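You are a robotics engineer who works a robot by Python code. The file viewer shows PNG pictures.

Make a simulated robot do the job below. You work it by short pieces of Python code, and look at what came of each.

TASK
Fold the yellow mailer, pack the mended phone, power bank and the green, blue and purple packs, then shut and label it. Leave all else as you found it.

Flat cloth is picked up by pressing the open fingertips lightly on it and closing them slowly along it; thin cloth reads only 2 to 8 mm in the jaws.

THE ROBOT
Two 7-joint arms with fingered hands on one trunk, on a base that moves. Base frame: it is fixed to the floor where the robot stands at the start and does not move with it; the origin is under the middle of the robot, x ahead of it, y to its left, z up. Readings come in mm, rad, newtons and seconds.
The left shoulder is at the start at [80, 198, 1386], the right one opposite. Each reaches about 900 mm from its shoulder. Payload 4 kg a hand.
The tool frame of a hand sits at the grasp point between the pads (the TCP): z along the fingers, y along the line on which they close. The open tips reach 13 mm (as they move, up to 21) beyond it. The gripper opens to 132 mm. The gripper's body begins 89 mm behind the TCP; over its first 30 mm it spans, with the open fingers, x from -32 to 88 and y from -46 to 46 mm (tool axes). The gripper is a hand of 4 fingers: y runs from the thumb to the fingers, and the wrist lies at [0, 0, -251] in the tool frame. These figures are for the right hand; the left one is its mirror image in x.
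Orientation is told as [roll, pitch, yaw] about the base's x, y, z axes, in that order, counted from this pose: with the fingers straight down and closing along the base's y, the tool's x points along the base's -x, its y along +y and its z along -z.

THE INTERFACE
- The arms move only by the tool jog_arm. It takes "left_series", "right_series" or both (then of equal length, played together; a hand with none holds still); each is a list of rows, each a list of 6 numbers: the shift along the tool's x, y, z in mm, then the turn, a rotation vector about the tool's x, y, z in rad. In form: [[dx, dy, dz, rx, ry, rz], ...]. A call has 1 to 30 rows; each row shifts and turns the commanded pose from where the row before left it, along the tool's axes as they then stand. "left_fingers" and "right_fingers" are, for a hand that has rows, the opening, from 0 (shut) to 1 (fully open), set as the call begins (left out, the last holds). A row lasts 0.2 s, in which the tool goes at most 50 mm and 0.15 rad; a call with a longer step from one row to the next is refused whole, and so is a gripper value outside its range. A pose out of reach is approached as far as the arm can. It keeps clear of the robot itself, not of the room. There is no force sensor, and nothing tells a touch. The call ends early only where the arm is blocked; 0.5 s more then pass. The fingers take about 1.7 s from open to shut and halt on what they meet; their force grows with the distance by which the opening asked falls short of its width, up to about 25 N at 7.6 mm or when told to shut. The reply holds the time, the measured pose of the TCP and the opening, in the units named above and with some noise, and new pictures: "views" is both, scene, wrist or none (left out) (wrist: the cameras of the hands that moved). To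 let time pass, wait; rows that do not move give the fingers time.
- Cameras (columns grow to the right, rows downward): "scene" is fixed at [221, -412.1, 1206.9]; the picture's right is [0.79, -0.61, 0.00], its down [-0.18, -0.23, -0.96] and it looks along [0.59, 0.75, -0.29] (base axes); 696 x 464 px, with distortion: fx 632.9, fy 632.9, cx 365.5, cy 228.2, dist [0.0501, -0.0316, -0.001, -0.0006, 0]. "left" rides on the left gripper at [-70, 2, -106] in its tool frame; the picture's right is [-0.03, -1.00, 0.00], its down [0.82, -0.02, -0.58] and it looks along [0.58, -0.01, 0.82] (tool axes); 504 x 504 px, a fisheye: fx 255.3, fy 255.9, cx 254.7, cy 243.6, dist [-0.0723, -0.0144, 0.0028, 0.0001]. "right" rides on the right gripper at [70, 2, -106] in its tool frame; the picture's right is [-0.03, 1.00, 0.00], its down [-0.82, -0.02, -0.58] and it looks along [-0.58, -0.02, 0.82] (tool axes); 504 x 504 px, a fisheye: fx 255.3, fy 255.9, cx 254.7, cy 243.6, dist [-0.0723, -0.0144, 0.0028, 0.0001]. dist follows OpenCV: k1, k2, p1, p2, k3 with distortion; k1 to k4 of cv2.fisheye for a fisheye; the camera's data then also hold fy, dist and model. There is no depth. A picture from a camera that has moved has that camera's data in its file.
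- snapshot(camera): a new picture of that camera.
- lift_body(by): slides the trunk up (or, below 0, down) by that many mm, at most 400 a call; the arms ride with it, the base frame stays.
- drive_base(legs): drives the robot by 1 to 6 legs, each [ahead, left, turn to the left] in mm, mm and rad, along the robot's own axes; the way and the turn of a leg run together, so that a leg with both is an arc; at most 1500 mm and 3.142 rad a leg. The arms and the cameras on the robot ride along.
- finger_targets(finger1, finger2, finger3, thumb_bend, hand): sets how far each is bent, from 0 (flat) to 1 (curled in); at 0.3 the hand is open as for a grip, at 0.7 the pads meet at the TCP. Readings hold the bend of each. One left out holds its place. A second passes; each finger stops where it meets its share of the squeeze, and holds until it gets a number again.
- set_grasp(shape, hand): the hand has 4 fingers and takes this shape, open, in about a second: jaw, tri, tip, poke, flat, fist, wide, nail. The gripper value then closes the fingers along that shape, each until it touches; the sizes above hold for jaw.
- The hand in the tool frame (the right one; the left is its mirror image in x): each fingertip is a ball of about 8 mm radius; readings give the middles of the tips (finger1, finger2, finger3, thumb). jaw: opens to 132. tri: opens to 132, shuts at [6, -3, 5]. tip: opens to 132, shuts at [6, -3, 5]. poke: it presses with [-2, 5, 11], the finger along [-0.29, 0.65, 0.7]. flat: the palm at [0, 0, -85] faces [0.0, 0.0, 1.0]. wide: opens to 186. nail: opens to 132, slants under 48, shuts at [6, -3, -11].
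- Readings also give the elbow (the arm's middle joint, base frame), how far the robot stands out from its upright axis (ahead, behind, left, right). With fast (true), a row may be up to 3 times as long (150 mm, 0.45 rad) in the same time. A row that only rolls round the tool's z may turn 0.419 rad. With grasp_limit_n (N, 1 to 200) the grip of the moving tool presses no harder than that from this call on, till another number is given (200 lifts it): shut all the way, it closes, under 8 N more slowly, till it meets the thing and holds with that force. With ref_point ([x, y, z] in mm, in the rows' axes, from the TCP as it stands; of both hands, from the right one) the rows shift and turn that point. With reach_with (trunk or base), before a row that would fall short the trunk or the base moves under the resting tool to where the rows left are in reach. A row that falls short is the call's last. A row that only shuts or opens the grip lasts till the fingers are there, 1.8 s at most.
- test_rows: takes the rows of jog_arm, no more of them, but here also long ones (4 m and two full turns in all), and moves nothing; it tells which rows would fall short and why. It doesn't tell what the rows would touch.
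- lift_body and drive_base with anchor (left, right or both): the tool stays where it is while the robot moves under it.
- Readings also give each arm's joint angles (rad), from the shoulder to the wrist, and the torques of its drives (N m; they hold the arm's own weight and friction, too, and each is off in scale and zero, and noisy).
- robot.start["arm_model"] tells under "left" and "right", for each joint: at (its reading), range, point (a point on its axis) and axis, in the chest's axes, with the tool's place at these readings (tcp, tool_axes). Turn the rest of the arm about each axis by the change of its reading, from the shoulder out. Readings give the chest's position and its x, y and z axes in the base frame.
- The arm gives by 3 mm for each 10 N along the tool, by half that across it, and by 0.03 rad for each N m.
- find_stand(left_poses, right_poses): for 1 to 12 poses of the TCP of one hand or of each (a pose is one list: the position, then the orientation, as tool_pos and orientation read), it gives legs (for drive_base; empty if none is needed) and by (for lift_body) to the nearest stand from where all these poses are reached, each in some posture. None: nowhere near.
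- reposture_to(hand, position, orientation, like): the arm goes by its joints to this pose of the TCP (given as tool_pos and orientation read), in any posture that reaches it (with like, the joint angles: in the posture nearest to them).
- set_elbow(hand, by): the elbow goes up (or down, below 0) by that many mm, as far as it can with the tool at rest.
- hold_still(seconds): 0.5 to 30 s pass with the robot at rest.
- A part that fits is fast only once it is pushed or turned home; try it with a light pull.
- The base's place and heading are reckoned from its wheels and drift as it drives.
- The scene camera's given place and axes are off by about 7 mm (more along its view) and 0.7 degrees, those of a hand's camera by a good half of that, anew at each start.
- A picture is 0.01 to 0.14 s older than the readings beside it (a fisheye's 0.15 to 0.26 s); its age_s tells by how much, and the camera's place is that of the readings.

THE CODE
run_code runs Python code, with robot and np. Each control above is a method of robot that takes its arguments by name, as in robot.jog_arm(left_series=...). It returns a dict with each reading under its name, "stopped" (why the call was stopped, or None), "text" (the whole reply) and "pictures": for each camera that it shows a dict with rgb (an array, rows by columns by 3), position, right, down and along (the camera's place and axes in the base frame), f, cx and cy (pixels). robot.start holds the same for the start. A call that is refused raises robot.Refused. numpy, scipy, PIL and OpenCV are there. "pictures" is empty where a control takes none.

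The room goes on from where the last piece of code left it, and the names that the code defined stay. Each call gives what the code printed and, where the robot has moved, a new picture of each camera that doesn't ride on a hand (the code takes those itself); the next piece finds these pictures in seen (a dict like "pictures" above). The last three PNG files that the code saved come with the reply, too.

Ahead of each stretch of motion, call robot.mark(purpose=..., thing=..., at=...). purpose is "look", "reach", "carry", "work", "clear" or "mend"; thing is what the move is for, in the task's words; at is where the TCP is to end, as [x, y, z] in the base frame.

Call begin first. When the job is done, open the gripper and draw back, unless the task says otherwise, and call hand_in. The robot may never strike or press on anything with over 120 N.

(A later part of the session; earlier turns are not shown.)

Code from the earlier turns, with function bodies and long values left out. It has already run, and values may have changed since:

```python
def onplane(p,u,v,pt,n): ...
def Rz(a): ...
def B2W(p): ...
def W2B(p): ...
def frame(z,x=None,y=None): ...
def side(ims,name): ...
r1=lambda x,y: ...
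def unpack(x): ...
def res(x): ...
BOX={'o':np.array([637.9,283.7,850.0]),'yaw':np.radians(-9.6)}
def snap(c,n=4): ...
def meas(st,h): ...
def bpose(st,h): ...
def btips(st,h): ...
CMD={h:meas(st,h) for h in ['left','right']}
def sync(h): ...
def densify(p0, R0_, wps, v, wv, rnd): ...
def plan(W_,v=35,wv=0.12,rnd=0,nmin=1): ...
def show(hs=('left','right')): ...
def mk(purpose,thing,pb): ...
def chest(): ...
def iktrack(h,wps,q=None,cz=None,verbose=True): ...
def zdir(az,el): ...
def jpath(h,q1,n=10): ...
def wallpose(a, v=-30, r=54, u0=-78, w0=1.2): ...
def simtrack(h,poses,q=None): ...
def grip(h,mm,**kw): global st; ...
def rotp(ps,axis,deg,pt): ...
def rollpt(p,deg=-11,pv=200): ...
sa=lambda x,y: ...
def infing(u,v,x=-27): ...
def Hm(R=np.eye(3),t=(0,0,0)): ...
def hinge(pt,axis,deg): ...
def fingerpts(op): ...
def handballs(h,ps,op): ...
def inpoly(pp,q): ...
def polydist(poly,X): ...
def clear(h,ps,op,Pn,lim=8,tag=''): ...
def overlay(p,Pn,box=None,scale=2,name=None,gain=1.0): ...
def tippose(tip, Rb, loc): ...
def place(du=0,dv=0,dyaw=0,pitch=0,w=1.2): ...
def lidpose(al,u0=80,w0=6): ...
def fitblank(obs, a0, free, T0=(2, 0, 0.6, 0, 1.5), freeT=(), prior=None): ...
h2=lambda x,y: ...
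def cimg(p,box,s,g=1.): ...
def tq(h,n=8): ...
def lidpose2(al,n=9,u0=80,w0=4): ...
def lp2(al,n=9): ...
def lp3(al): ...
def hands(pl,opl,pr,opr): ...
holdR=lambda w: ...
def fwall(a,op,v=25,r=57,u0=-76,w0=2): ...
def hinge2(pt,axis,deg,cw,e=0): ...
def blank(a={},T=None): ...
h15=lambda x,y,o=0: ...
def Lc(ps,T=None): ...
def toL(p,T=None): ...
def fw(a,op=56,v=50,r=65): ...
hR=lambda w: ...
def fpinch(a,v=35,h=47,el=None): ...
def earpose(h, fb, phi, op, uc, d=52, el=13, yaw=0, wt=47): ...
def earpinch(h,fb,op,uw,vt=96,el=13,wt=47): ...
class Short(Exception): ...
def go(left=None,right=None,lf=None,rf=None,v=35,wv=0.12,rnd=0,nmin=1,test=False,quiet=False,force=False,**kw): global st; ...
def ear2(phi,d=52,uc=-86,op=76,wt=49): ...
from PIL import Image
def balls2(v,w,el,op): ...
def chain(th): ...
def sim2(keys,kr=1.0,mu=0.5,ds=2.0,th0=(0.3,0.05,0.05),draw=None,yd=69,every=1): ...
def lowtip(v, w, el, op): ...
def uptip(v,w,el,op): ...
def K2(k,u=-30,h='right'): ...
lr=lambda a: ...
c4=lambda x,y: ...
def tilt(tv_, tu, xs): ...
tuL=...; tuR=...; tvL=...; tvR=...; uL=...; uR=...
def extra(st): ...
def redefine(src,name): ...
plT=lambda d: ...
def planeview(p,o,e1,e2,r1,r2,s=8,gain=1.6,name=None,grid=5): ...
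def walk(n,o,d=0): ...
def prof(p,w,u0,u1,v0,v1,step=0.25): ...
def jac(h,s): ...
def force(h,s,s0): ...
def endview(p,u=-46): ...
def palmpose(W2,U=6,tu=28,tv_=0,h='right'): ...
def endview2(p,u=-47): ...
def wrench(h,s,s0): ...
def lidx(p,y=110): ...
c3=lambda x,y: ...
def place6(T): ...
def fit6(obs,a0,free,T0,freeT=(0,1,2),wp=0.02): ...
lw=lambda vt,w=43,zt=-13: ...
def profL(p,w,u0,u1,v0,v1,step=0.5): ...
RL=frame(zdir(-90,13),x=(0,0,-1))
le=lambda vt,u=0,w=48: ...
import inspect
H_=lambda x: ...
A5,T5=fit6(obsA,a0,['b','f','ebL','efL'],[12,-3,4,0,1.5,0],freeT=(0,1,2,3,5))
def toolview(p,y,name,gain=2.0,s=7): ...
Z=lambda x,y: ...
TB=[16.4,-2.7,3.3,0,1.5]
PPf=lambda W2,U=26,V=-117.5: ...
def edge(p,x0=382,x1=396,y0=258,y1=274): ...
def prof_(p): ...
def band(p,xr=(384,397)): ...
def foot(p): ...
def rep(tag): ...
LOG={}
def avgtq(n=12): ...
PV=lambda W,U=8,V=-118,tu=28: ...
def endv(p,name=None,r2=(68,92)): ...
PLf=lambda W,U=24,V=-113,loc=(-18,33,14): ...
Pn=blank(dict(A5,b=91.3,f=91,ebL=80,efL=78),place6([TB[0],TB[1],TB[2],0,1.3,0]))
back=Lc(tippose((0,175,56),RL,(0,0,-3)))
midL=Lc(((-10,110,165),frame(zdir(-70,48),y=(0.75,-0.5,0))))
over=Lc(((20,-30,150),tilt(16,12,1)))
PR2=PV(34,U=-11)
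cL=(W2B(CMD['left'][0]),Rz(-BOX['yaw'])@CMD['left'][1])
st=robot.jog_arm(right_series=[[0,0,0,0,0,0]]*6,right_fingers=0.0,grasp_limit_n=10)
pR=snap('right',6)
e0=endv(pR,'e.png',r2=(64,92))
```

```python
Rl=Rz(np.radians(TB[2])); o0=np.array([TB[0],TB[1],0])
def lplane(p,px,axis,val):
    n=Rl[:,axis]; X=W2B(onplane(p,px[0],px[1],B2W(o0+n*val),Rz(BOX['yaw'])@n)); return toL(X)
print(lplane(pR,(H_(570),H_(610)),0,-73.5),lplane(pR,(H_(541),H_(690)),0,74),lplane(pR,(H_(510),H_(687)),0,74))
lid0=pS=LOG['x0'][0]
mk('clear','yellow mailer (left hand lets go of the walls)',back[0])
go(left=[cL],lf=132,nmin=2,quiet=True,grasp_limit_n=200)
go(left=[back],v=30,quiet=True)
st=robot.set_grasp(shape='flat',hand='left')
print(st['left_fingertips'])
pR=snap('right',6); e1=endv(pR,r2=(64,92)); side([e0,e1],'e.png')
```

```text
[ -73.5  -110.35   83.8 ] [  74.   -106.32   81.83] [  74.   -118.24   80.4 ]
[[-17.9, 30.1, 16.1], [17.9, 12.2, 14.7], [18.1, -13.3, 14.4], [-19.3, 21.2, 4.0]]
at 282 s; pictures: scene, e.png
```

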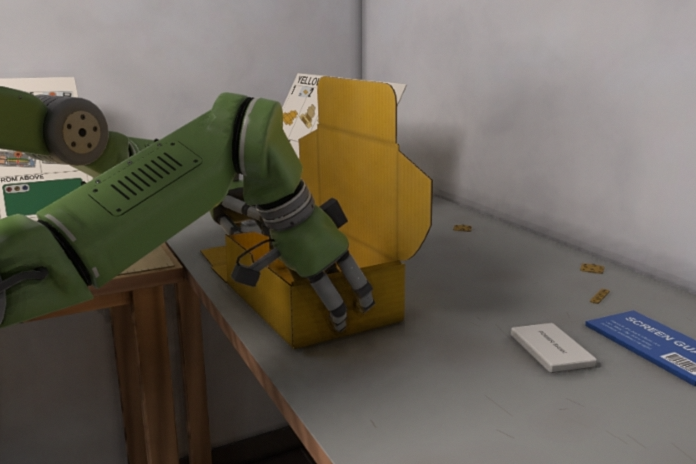

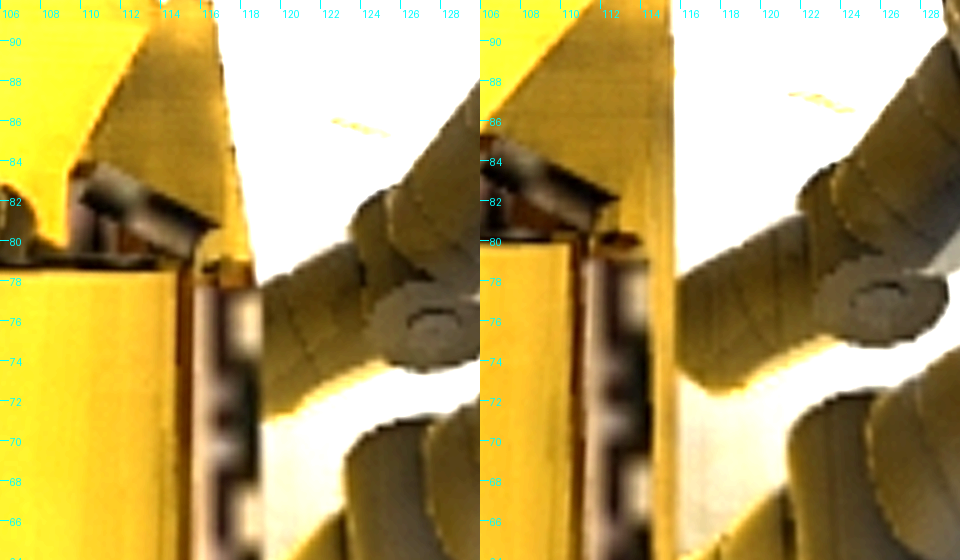

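```python
Image.fromarray(np.clip(pR['rgb']*2.2,0,255).astype(np.uint8)).crop((220,250,340,370)).resize((960,960),Image.BICUBIC).save('r.png')
pS=snap('scene',6)
Image.fromarray(np.clip(pS['rgb']*2.0,0,255).astype(np.uint8)).crop((190,200,430,360)).resize((1200,800),Image.BICUBIC).save('s.png')
print(btips(st,'right').round(1))
```

```text
[[  -3.9 -104.2   23.6]
 [  28.  -103.3   39.5]
 [  29.3 -124.4   40.3]
 [  -3.  -125.    23.2]]
at 282 s; pictures: r.png, s.png
```

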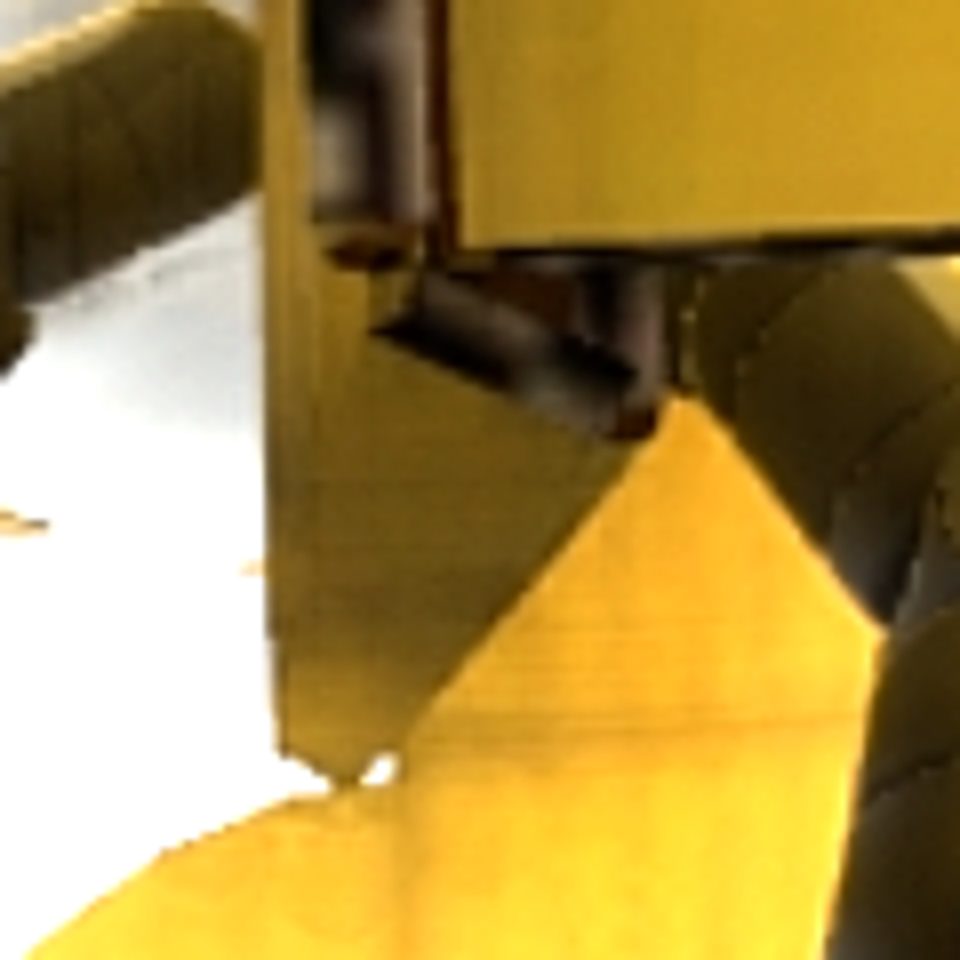

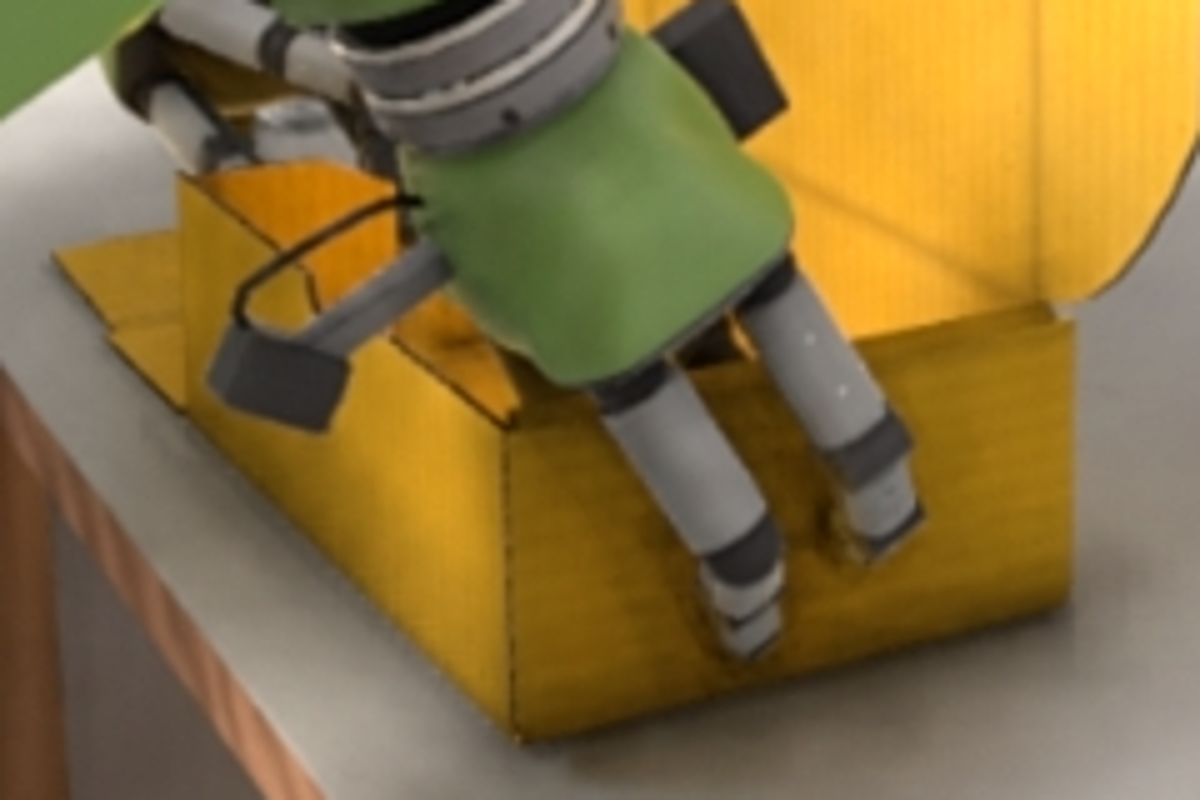

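```python
a_=lplane(pR,(220+632/8-.5,250+437/8-.5),0,-74); b_=lplane(pR,(220+347/8-.5,250+787/8-.5),0,74); print(a_,b_)
Vr=float(np.interp(22,[a_[0],b_[0]],[a_[1],b_[1]])); print(Vr)
PLf=lambda W,U=22,V=Vr+1.5,loc=(-18,30,16):Lc(tippose((U,V,W),tilt(10,10,1),loc))
print(hands(PLf(91),30,bpose(st,'right'),8))
mk('reach','yellow mailer (top of right inner wall)',PLf(101)[0])
go(left=[midL,over,PLf(112),PLf(101)],v=40,wv=0.14,rnd=30)
print(btips(st,'left').round(1),[toL(x).round(1) for x in btips(st,'left')])
stL0=st
pR=snap('right',6); pL=snap('left',8)
Image.fromarray(np.clip(pR['rgb']*2.2,0,255).astype(np.uint8)).resize((1008,1008),Image.LANCZOS).save('r.png')
Image.fromarray(np.clip(pL['rgb']*2.2,0,255).astype(np.uint8)).resize((1008,1008),Image.LANCZOS).save('l.png')
```

```text
[ -74.   -106.26   85.31] [  74.   -110.43   85.86]
-108.96175894559389
hands R:neck L:cam 11
left tcp [ 56.6 -75.  114.3] z [ 0.18 -0.16 -0.97] x [0.98 0.09 0.16] err [-1.   0.1 -0. ] 0.006 w 0.2 q [-0.45  0.1   1.02  1.01  1.   -2.44 -0.07]
t 287.3 chest [157.6, 337.0, 1285.2] stopped None
[[  43.6 -111.1   99.7]
 [  77.2  -85.3  105.2]
 [  76.1  -65.6  101.7]
 [  39.6  -99.5  112.4]] [array([  20.9, -109.8,   99.7]), array([ 56. , -85.9, 105.2]), array([ 56. , -66.2, 101.7]), array([ 17.6, -98. , 112.4])]
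at 287 s; pictures: scene, r.png, l.png
```

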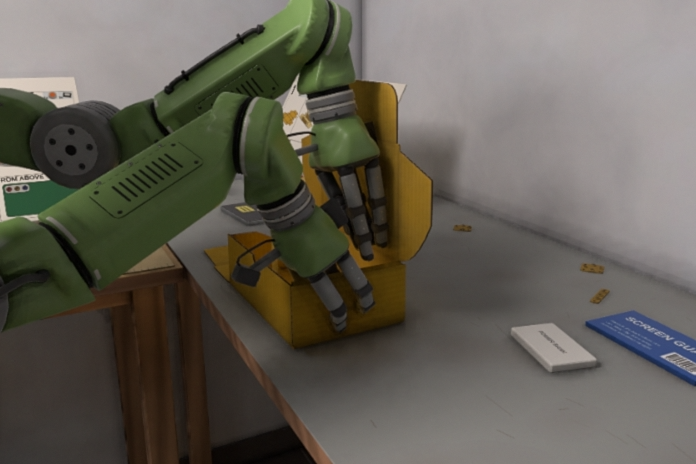

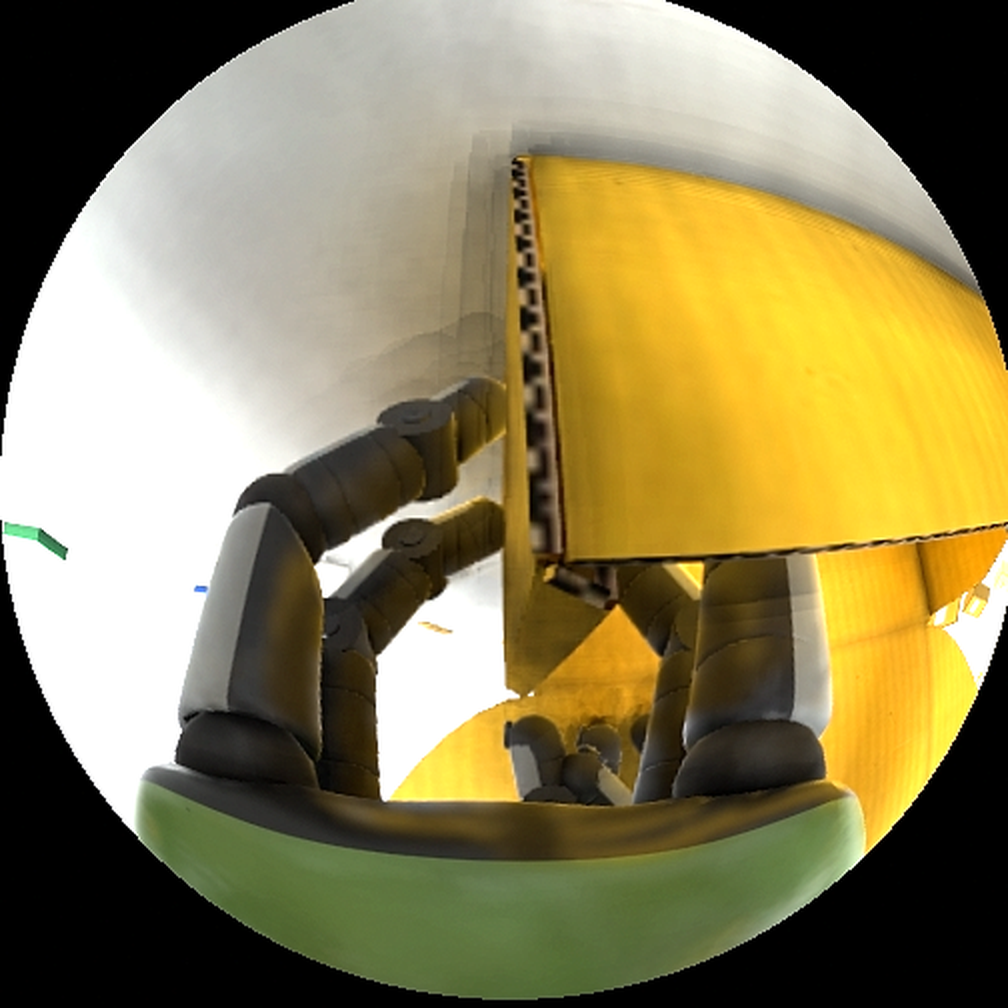

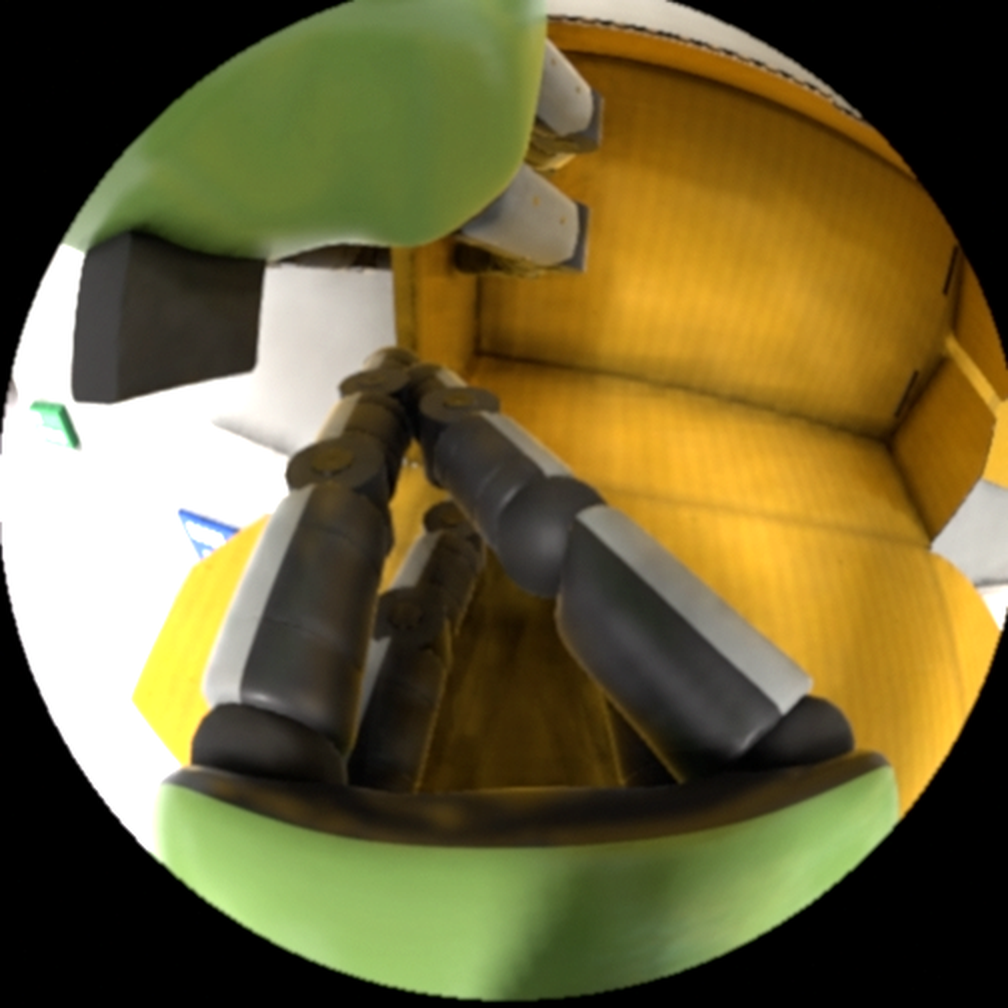

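```python
a=planeview(pR,o0+Rl@np.array([21,0,0]),-Rl[:,1],(0,0,1),(85,130),(70,115),s=14,gain=2.5,grid=5)
b=planeview(pL,o0+np.array([0,0,2.5]),-Rl[:,1],Rl[:,0],(90,125),(20,80),s=12,gain=3.0,grid=5)
c_=planeview(pL,o0+np.array([0,0,2.5]),Rl[:,1],Rl[:,0],(100,150),(-70,85),s=5,gain=3.0,grid=5)
side([a,b,c_],'e.png'); print(toL(W2B(pL['position'])))
Image.fromarray(np.clip(pL['rgb']*3.0,0,255).astype(np.uint8)).crop((190,120,270,195)).resize((960,900),Image.BICUBIC).save('l.png')
```

```text
[-49.52 -62.35 206.68]
at 287 s; pictures: e.png, l.png
```

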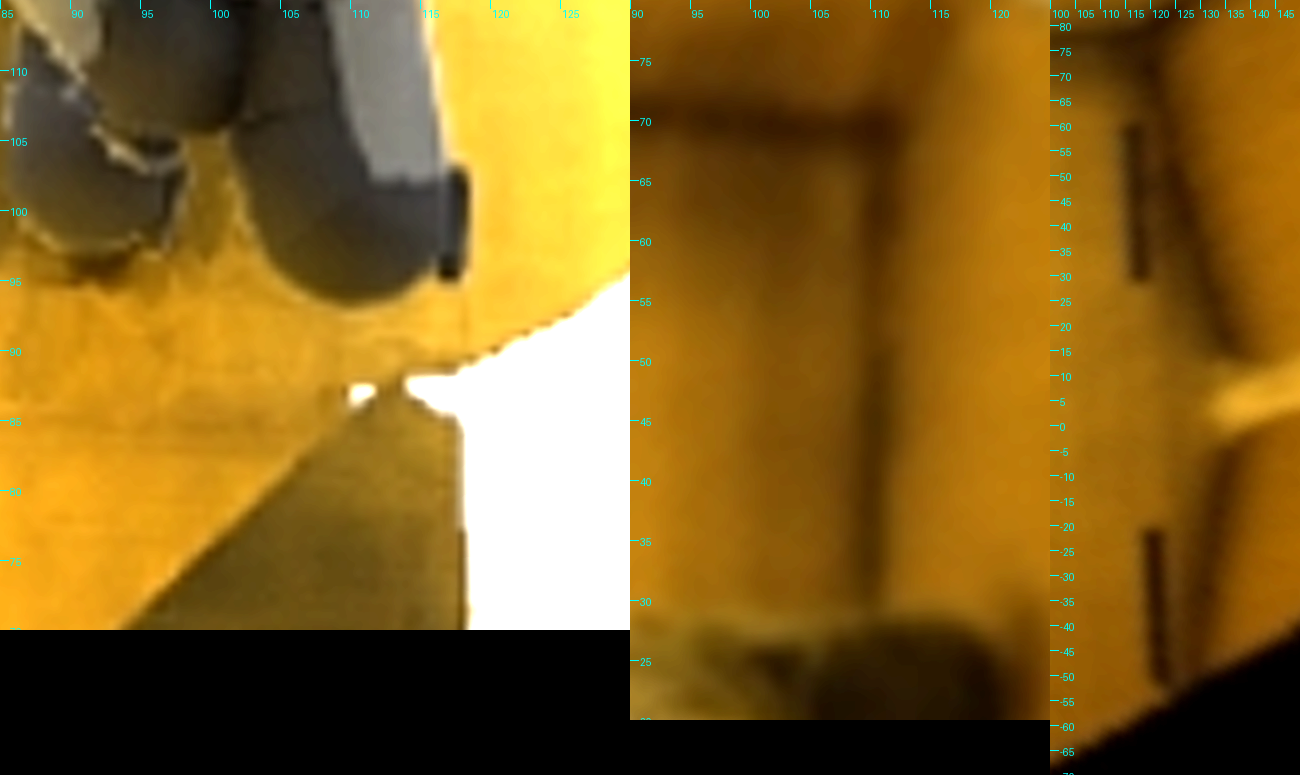

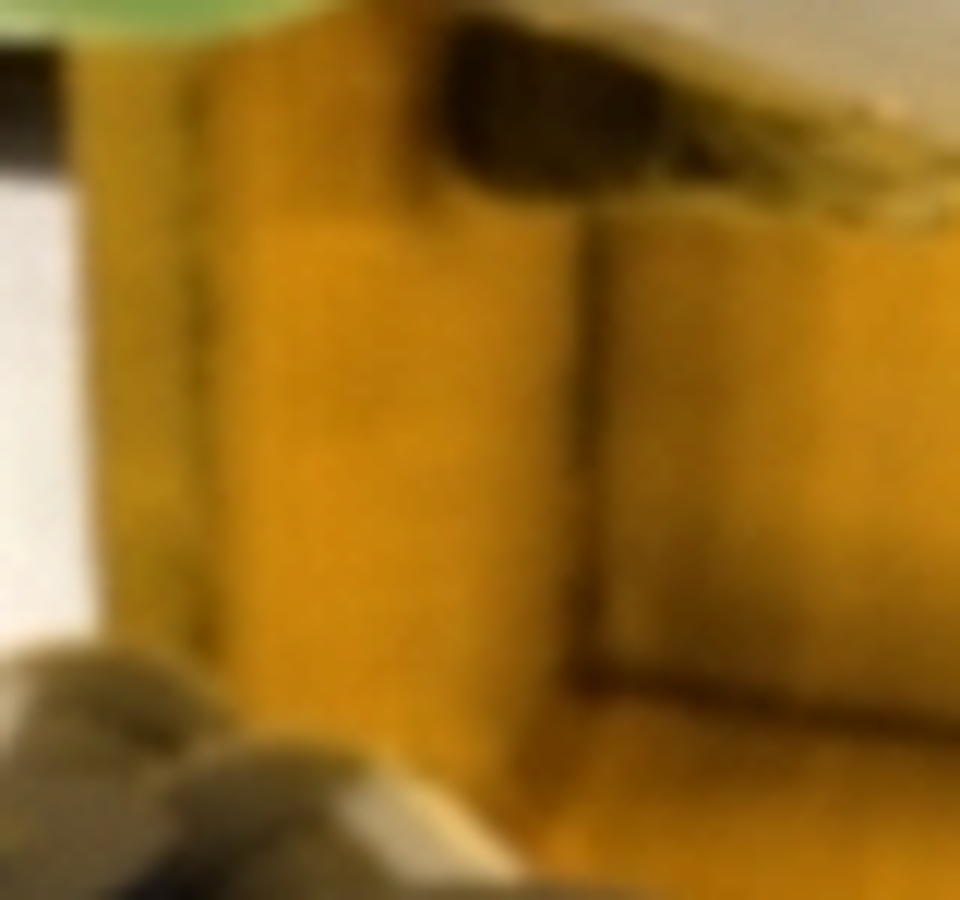

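```python
PLf=lambda W,U=22,V=Vr+3,loc=(-18,30,16):Lc(tippose((U,V,W),tilt(10,10,1),loc))
def endv2(p,name=None):
    return planeview(p,o0+Rl@np.array([-73.5,0,0]),-Rl[:,1],(0,0,1),(98,122),(70,94),s=19,gain=3.5,grid=2,name=name)
def note(): return [l for l in st['text'].split('\n') if not l.startswith(('time','left','right','trunk','robot x','stands','chest'))]
mk('work','yellow mailer (press right inner wall down)',PLf(90)[0])
es=[endv2(pR)]
for W in (83,71):
    go(left=[PLf(W)],v=7,tol=50,quiet=True)
    print(W,force('left',st,stL0),toL(btips(st,'left')[0]).round(1),st['left_fingertips'][0],note())
    pR=snap('right',6); es.append(endv2(pR))
side(es,'e.png'); pL=snap('left',8)
a=planeview(pR,o0+Rl@np.array([21,0,0]),-Rl[:,1],(0,0,1),(85,130),(70,115),s=14,gain=2.5,grid=5)
b=planeview(pL,o0+np.array([0,0,2.5]),-Rl[:,1],Rl[:,0],(90,125),(20,80),s=12,gain=3.0,grid=5)
side([a,b],'l.png')
```

```text
83 (array([ 2.7, -2.1, -9.9]), 10.5) [  21.5 -107.8   87.3] [-18.3, 32.3, 17.6] []
71 (array([ -2.3,   1. , -25. ]), 25.1) [  21.4 -109.1   86.5] [-18.3, 32.3, 17.6] []
at 289 s; pictures: scene, e.png, l.png
```

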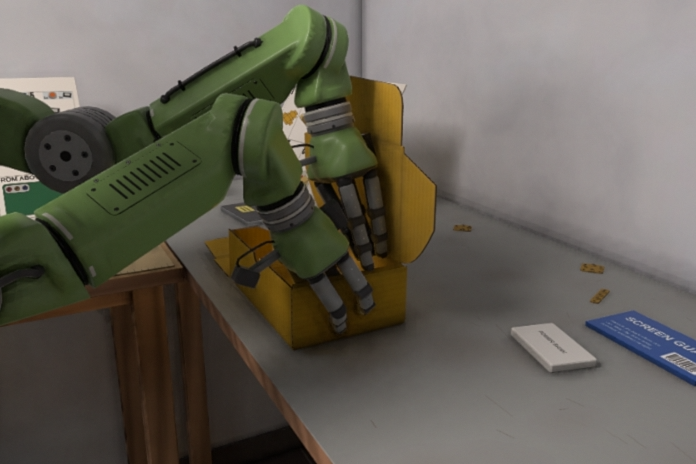

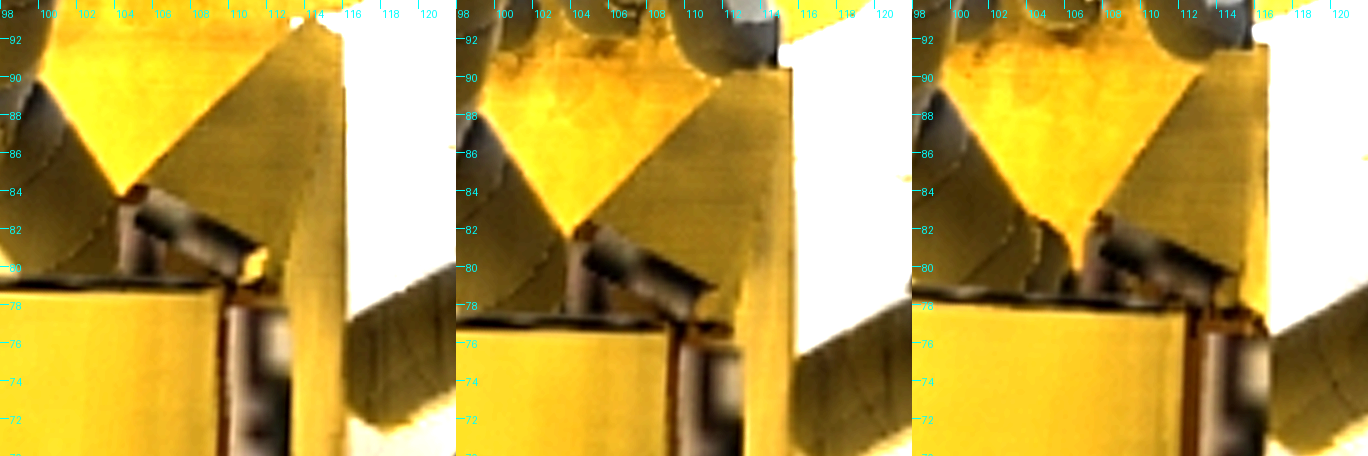

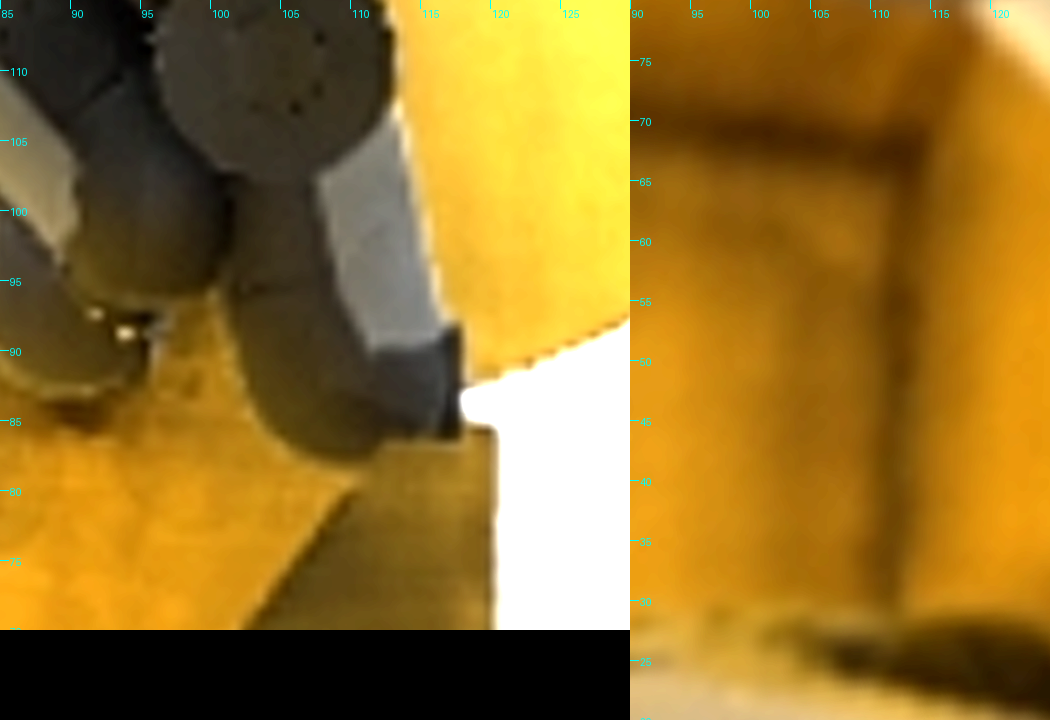

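```python
es=[es[-1]]
for W in (62,54):
    go(left=[PLf(W,V=Vr+7)],v=6,tol=50,quiet=True)
    print(W,force('left',st,stL0),toL(btips(st,'left')[0]).round(1),st['left_fingertips'][0],note())
    pR=snap('right',6); es.append(endv2(pR))
side(es,'e.png'); pLx=snap('left',8)
a=planeview(pR,o0+Rl@np.array([21,0,0]),-Rl[:,1],(0,0,1),(85,130),(70,115),s=14,gain=2.5,grid=5)
b=planeview(pLx,o0+np.array([0,0,2.5]),-Rl[:,1],Rl[:,0],(90,125),(20,80),s=12,gain=3.0,grid=5)
side([a,b],'l.png'); print(btips(st,'right').round(1),st['right_gripper_width'])
```

```text
62 (array([ -5. ,   3.6, -36. ]), 36.5) [  21.7 -108.    85.7] [-18.3, 32.3, 17.6] []
54 (array([  0.6,   2.1, -48. ]), 48.0) [  20.5 -107.7   88.1] [-17.9, 32.3, 16.2] []
[[  -5.  -106.1   22.8]
 [  26.3 -106.1   41.5]
 [  28.7 -125.8   40.7]
 [  -4.1 -125.9   23. ]] 8.5
at 291 s; pictures: scene, e.png, l.png
```

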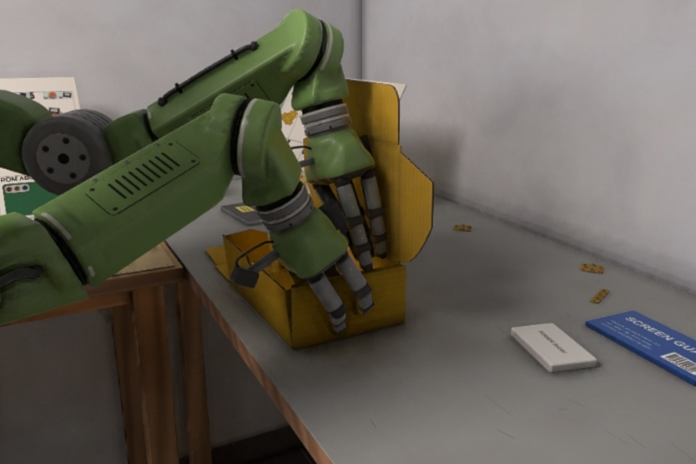

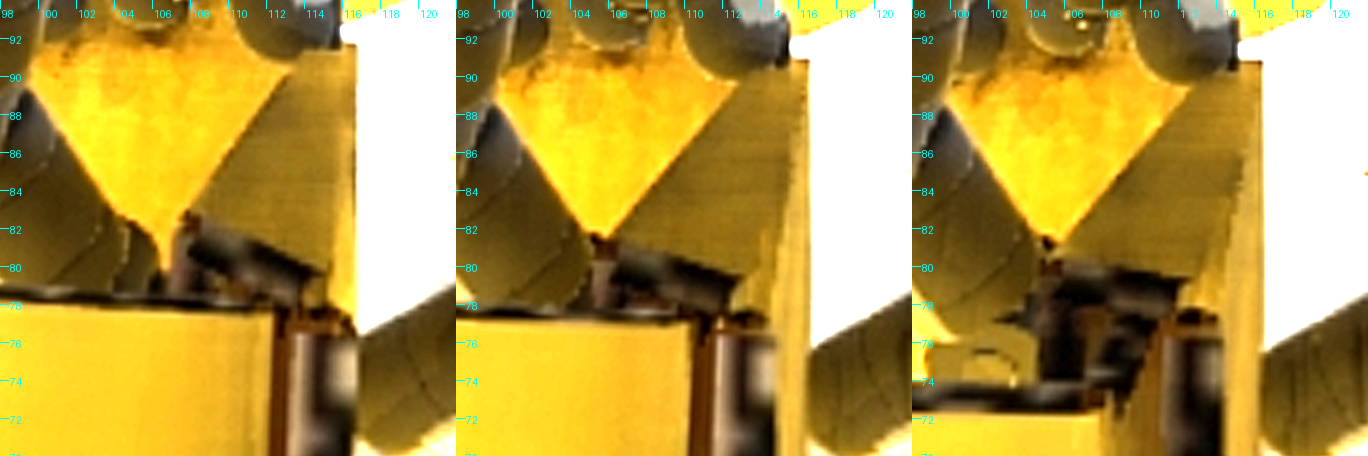

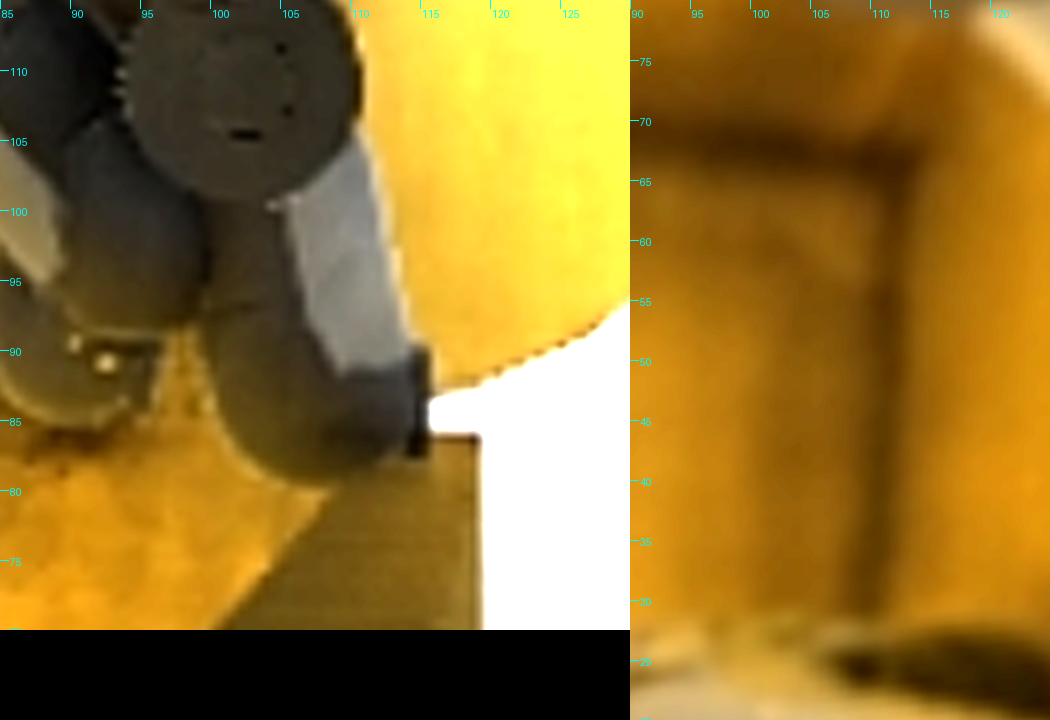

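```python
pR=snap('right',12)
Image.fromarray(np.clip(pR['rgb']*2.2,0,255).astype(np.uint8)).resize((1008,1008),Image.LANCZOS).save('r.png')
Image.fromarray(np.clip(pLx['rgb']*2.2,0,255).astype(np.uint8)).resize((1008,1008),Image.LANCZOS).save('l.png')
planeview(pR,o0+Rl@np.array([-73.5,0,0]),-Rl[:,1],(0,0,1),(98,120),(68,88),s=42,gain=5,grid=2,name='e.png')
show(); print(toL(W2B(pR['position'])))
```

```text
left tcp [ 56.1 -72.3  98.3] z [ 0.18 -0.24 -0.95] x [0.98 0.09 0.16] err [-1.2 -2.6 31. ] 0.082 w 0.2 q [-0.41  0.07  0.94  1.07  1.   -2.3  -0.18]
right tcp [  10.1 -120.6   35.3] z [ 0.47  0.03 -0.88] x [-0.88 -0.05 -0.47] err [-2.2  0.5  1.3] 0.004 w 8.5 q [-0.31 -0.61  1.14  1.42  0.44 -1.78 -0.78]
t 291.0 chest [153.3, 339.2, 1290.9] stopped None
[-125.92 -114.92   94.69]
at 291 s; pictures: r.png, l.png, e.png
```

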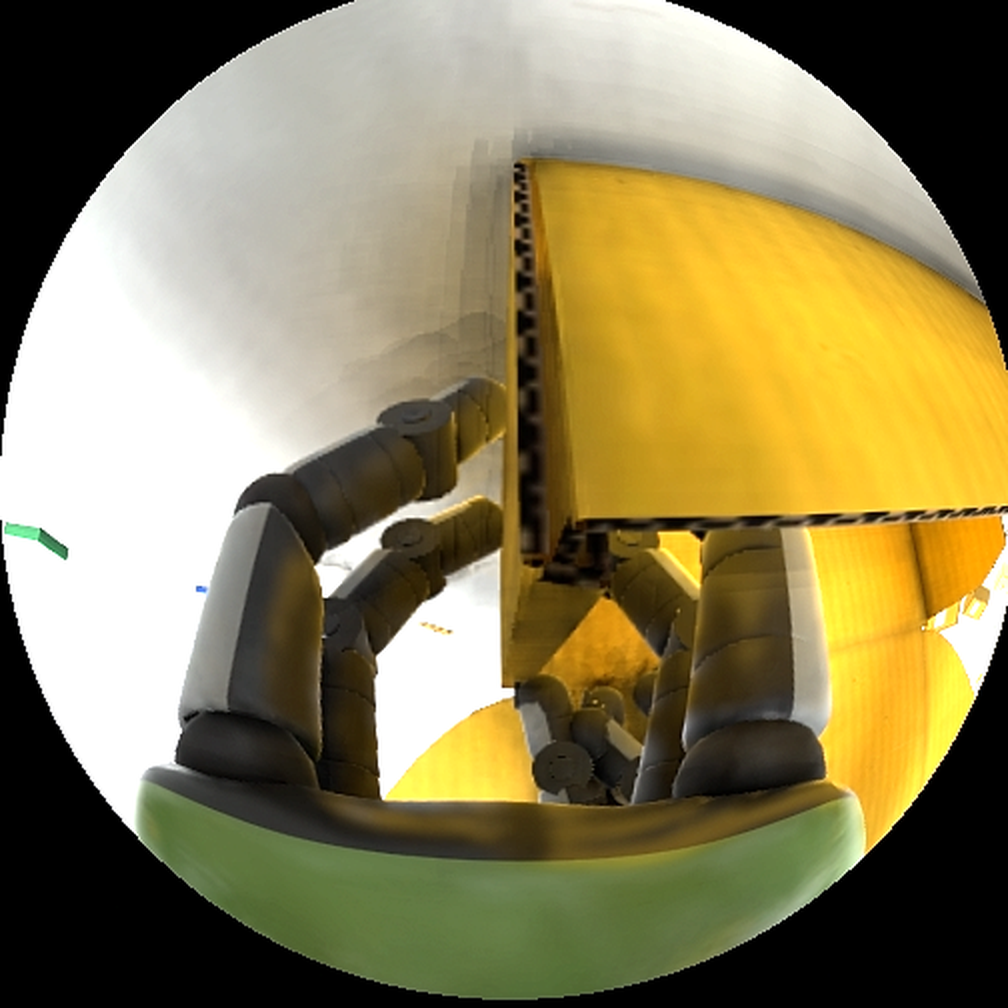

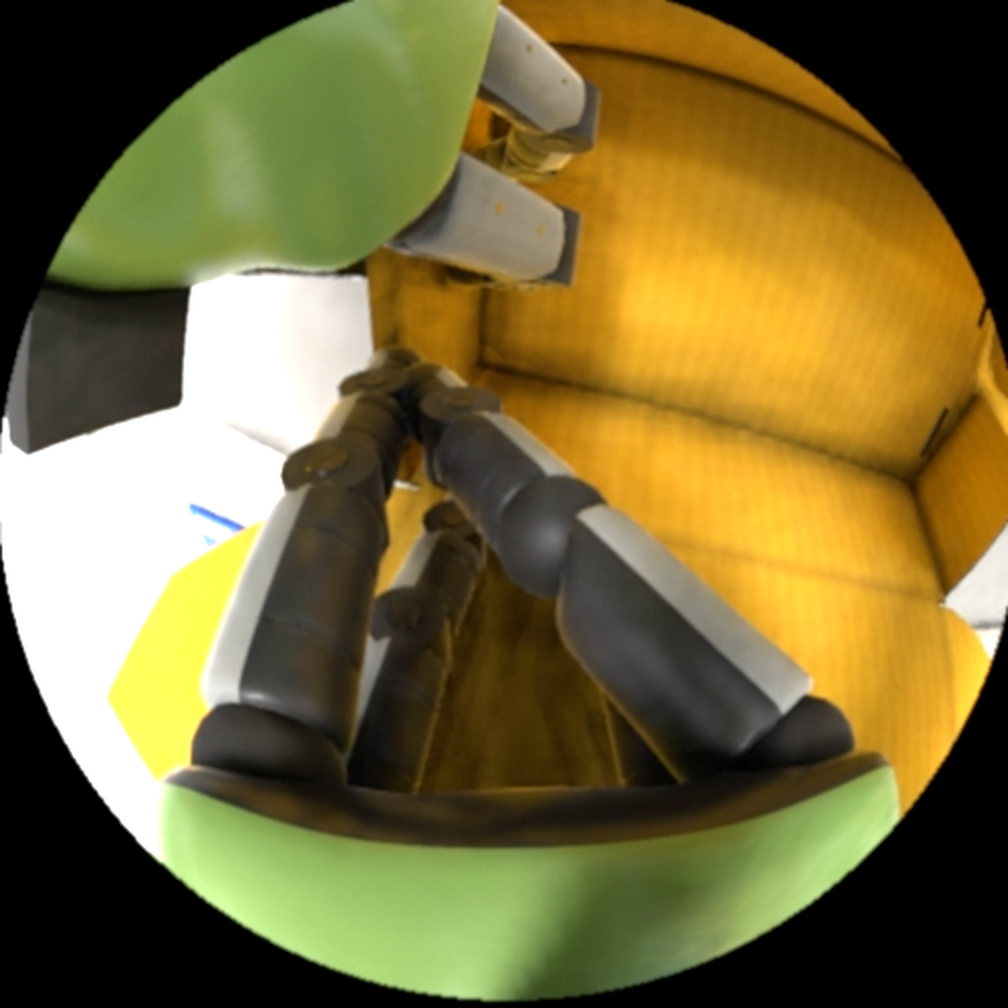

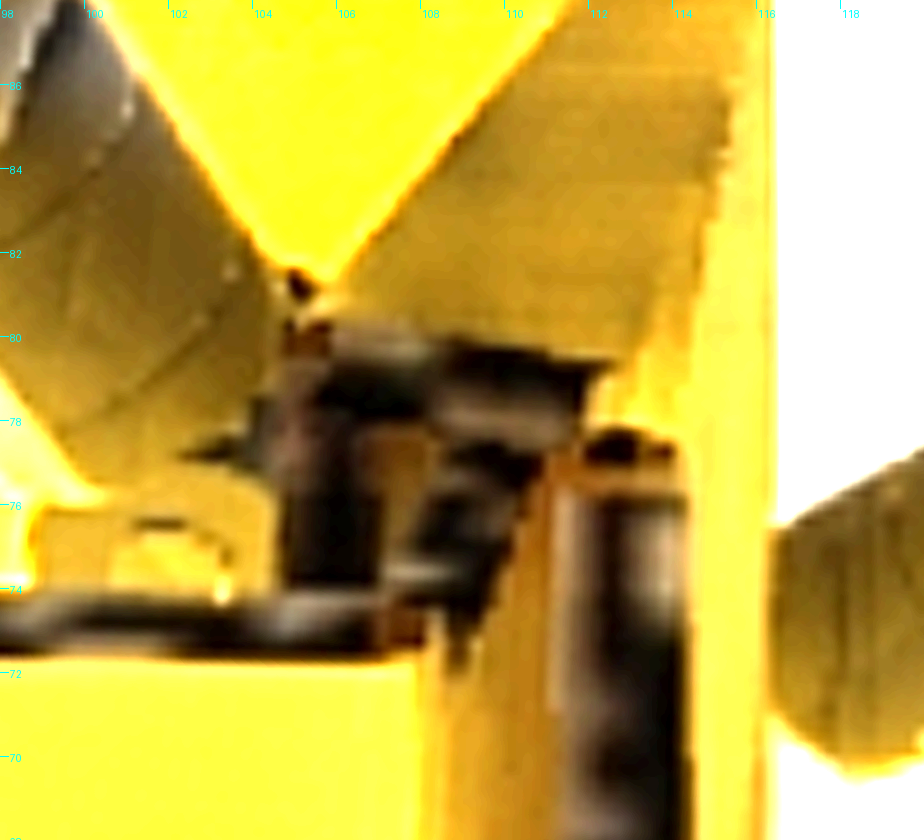

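```python
go(left=[PLf(45,V=Vr+7)],v=5,tol=60,quiet=True)
print(force('left',st,stL0),toL(btips(st,'left')[0]).round(1),st['left_fingertips'][0],note()); print(st['text'])
pR=snap('right',10); pLx=snap('left',8)
a=planeview(pR,o0+Rl@np.array([-73.5,0,0]),-Rl[:,1],(0,0,1),(98,120),(68,88),s=30,gain=5,grid=2)
b=planeview(pLx,o0+np.array([0,0,2.5]),-Rl[:,1],Rl[:,0],(90,125),(20,75),s=11,gain=3.0,grid=5)
side([a,b],'e.png')
```

```text
(array([ -3.9,   5.1, -57.2]), 57.6) [  21.  -110.2   85.8] [-18.0, 33.2, 17.1] []
time: 291.8
left_tool_pos: [681.6, 201.8, 945.9]
left_orientation: [0.279, 0.163, 3.068]
left_gripper_width: 0.2
left_shape: flat
left_bend: [0.51, 0.64, 0.64, 0.74]
left_fingertips: [[-18.0, 33.2, 17.1], [17.9, 9.7, 14.1], [17.9, -10.3, 14.2], [-19.5, 22.5, 1.8]]
left_joint angles: [-0.4, 0.07, 0.932, 1.084, 1.0, -2.278, -0.202]
left_joint torques: [1.69, -17.78, -18.02, -13.07, -4.41, -5.04, -0.66]
left_elbow: [410.4, 425.3, 1061.5]
right_tool_pos: [626.6, 160.8, 884.1]
right_orientation: [0.005, -0.489, -0.114]
right_gripper_width: 8.4
right_shape: jaw
right_bend: [0.65, 0.67, 0.71, 0.71]
right_fingertips: [[18.4, 15.3, 4.5], [-18.0, 13.6, 2.5], [-18.4, -7.0, 3.5], [18.5, -4.5, 4.1]]
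right_joint angles: [-0.312, -0.614, 1.141, 1.419, 0.436, -1.777, -0.782]
right_joint torques: [-3.14, 7.75, 12.58, 10.56, 1.09, 0.4, 0.07]
right_elbow: [220.4, 129.9, 1025.3]
left joints allow a turn about the tool's z of: [2.967, -3.491]
trunk travel left (down, up): [-703.0, 137.0]
robot x, y, heading: [154.6, 338.0, -0.17]
stands out: [573.0, 275.0, 287.0, 296.0]
chest position: [151.2, 338.8, 1290.6]
chest axes: [[0.9851, -0.1722, 0.0034], [0.1722, 0.9851, -0.0003], [-0.0032, 0.0009, 1.0]]
at 292 s; pictures: scene, e.png
```

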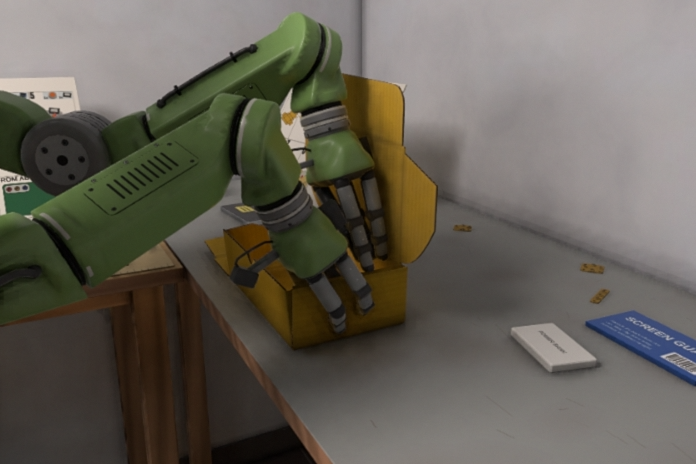

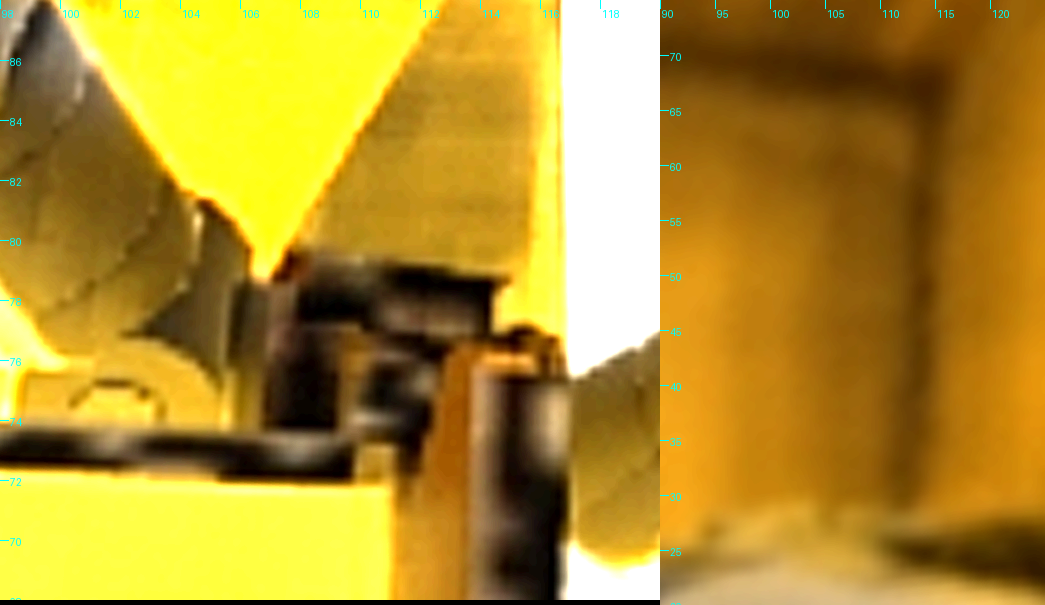

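```python
mk('work','yellow mailer (check that the right tabs hold)',PLf(97)[0])
go(left=[PLf(80,V=Vr+3),PLf(97,V=Vr+2)],v=14,tol=60,quiet=True); print(note())
def ev(p): return planeview(p,o0+Rl@np.array([-73.5,0,0]),-Rl[:,1],(0,0,1),(98,122),(68,90),s=26,gain=4.5,grid=2)
pR=snap('right',8); a=ev(pR)
a.save('e.png'); pLx=snap('left',8)
Image.fromarray(np.clip(pR['rgb']*2.2,0,255).astype(np.uint8)).resize((1008,1008),Image.LANCZOS).save('r.png')
```

```text
[]
at 293 s; pictures: scene, e.png, r.png
```

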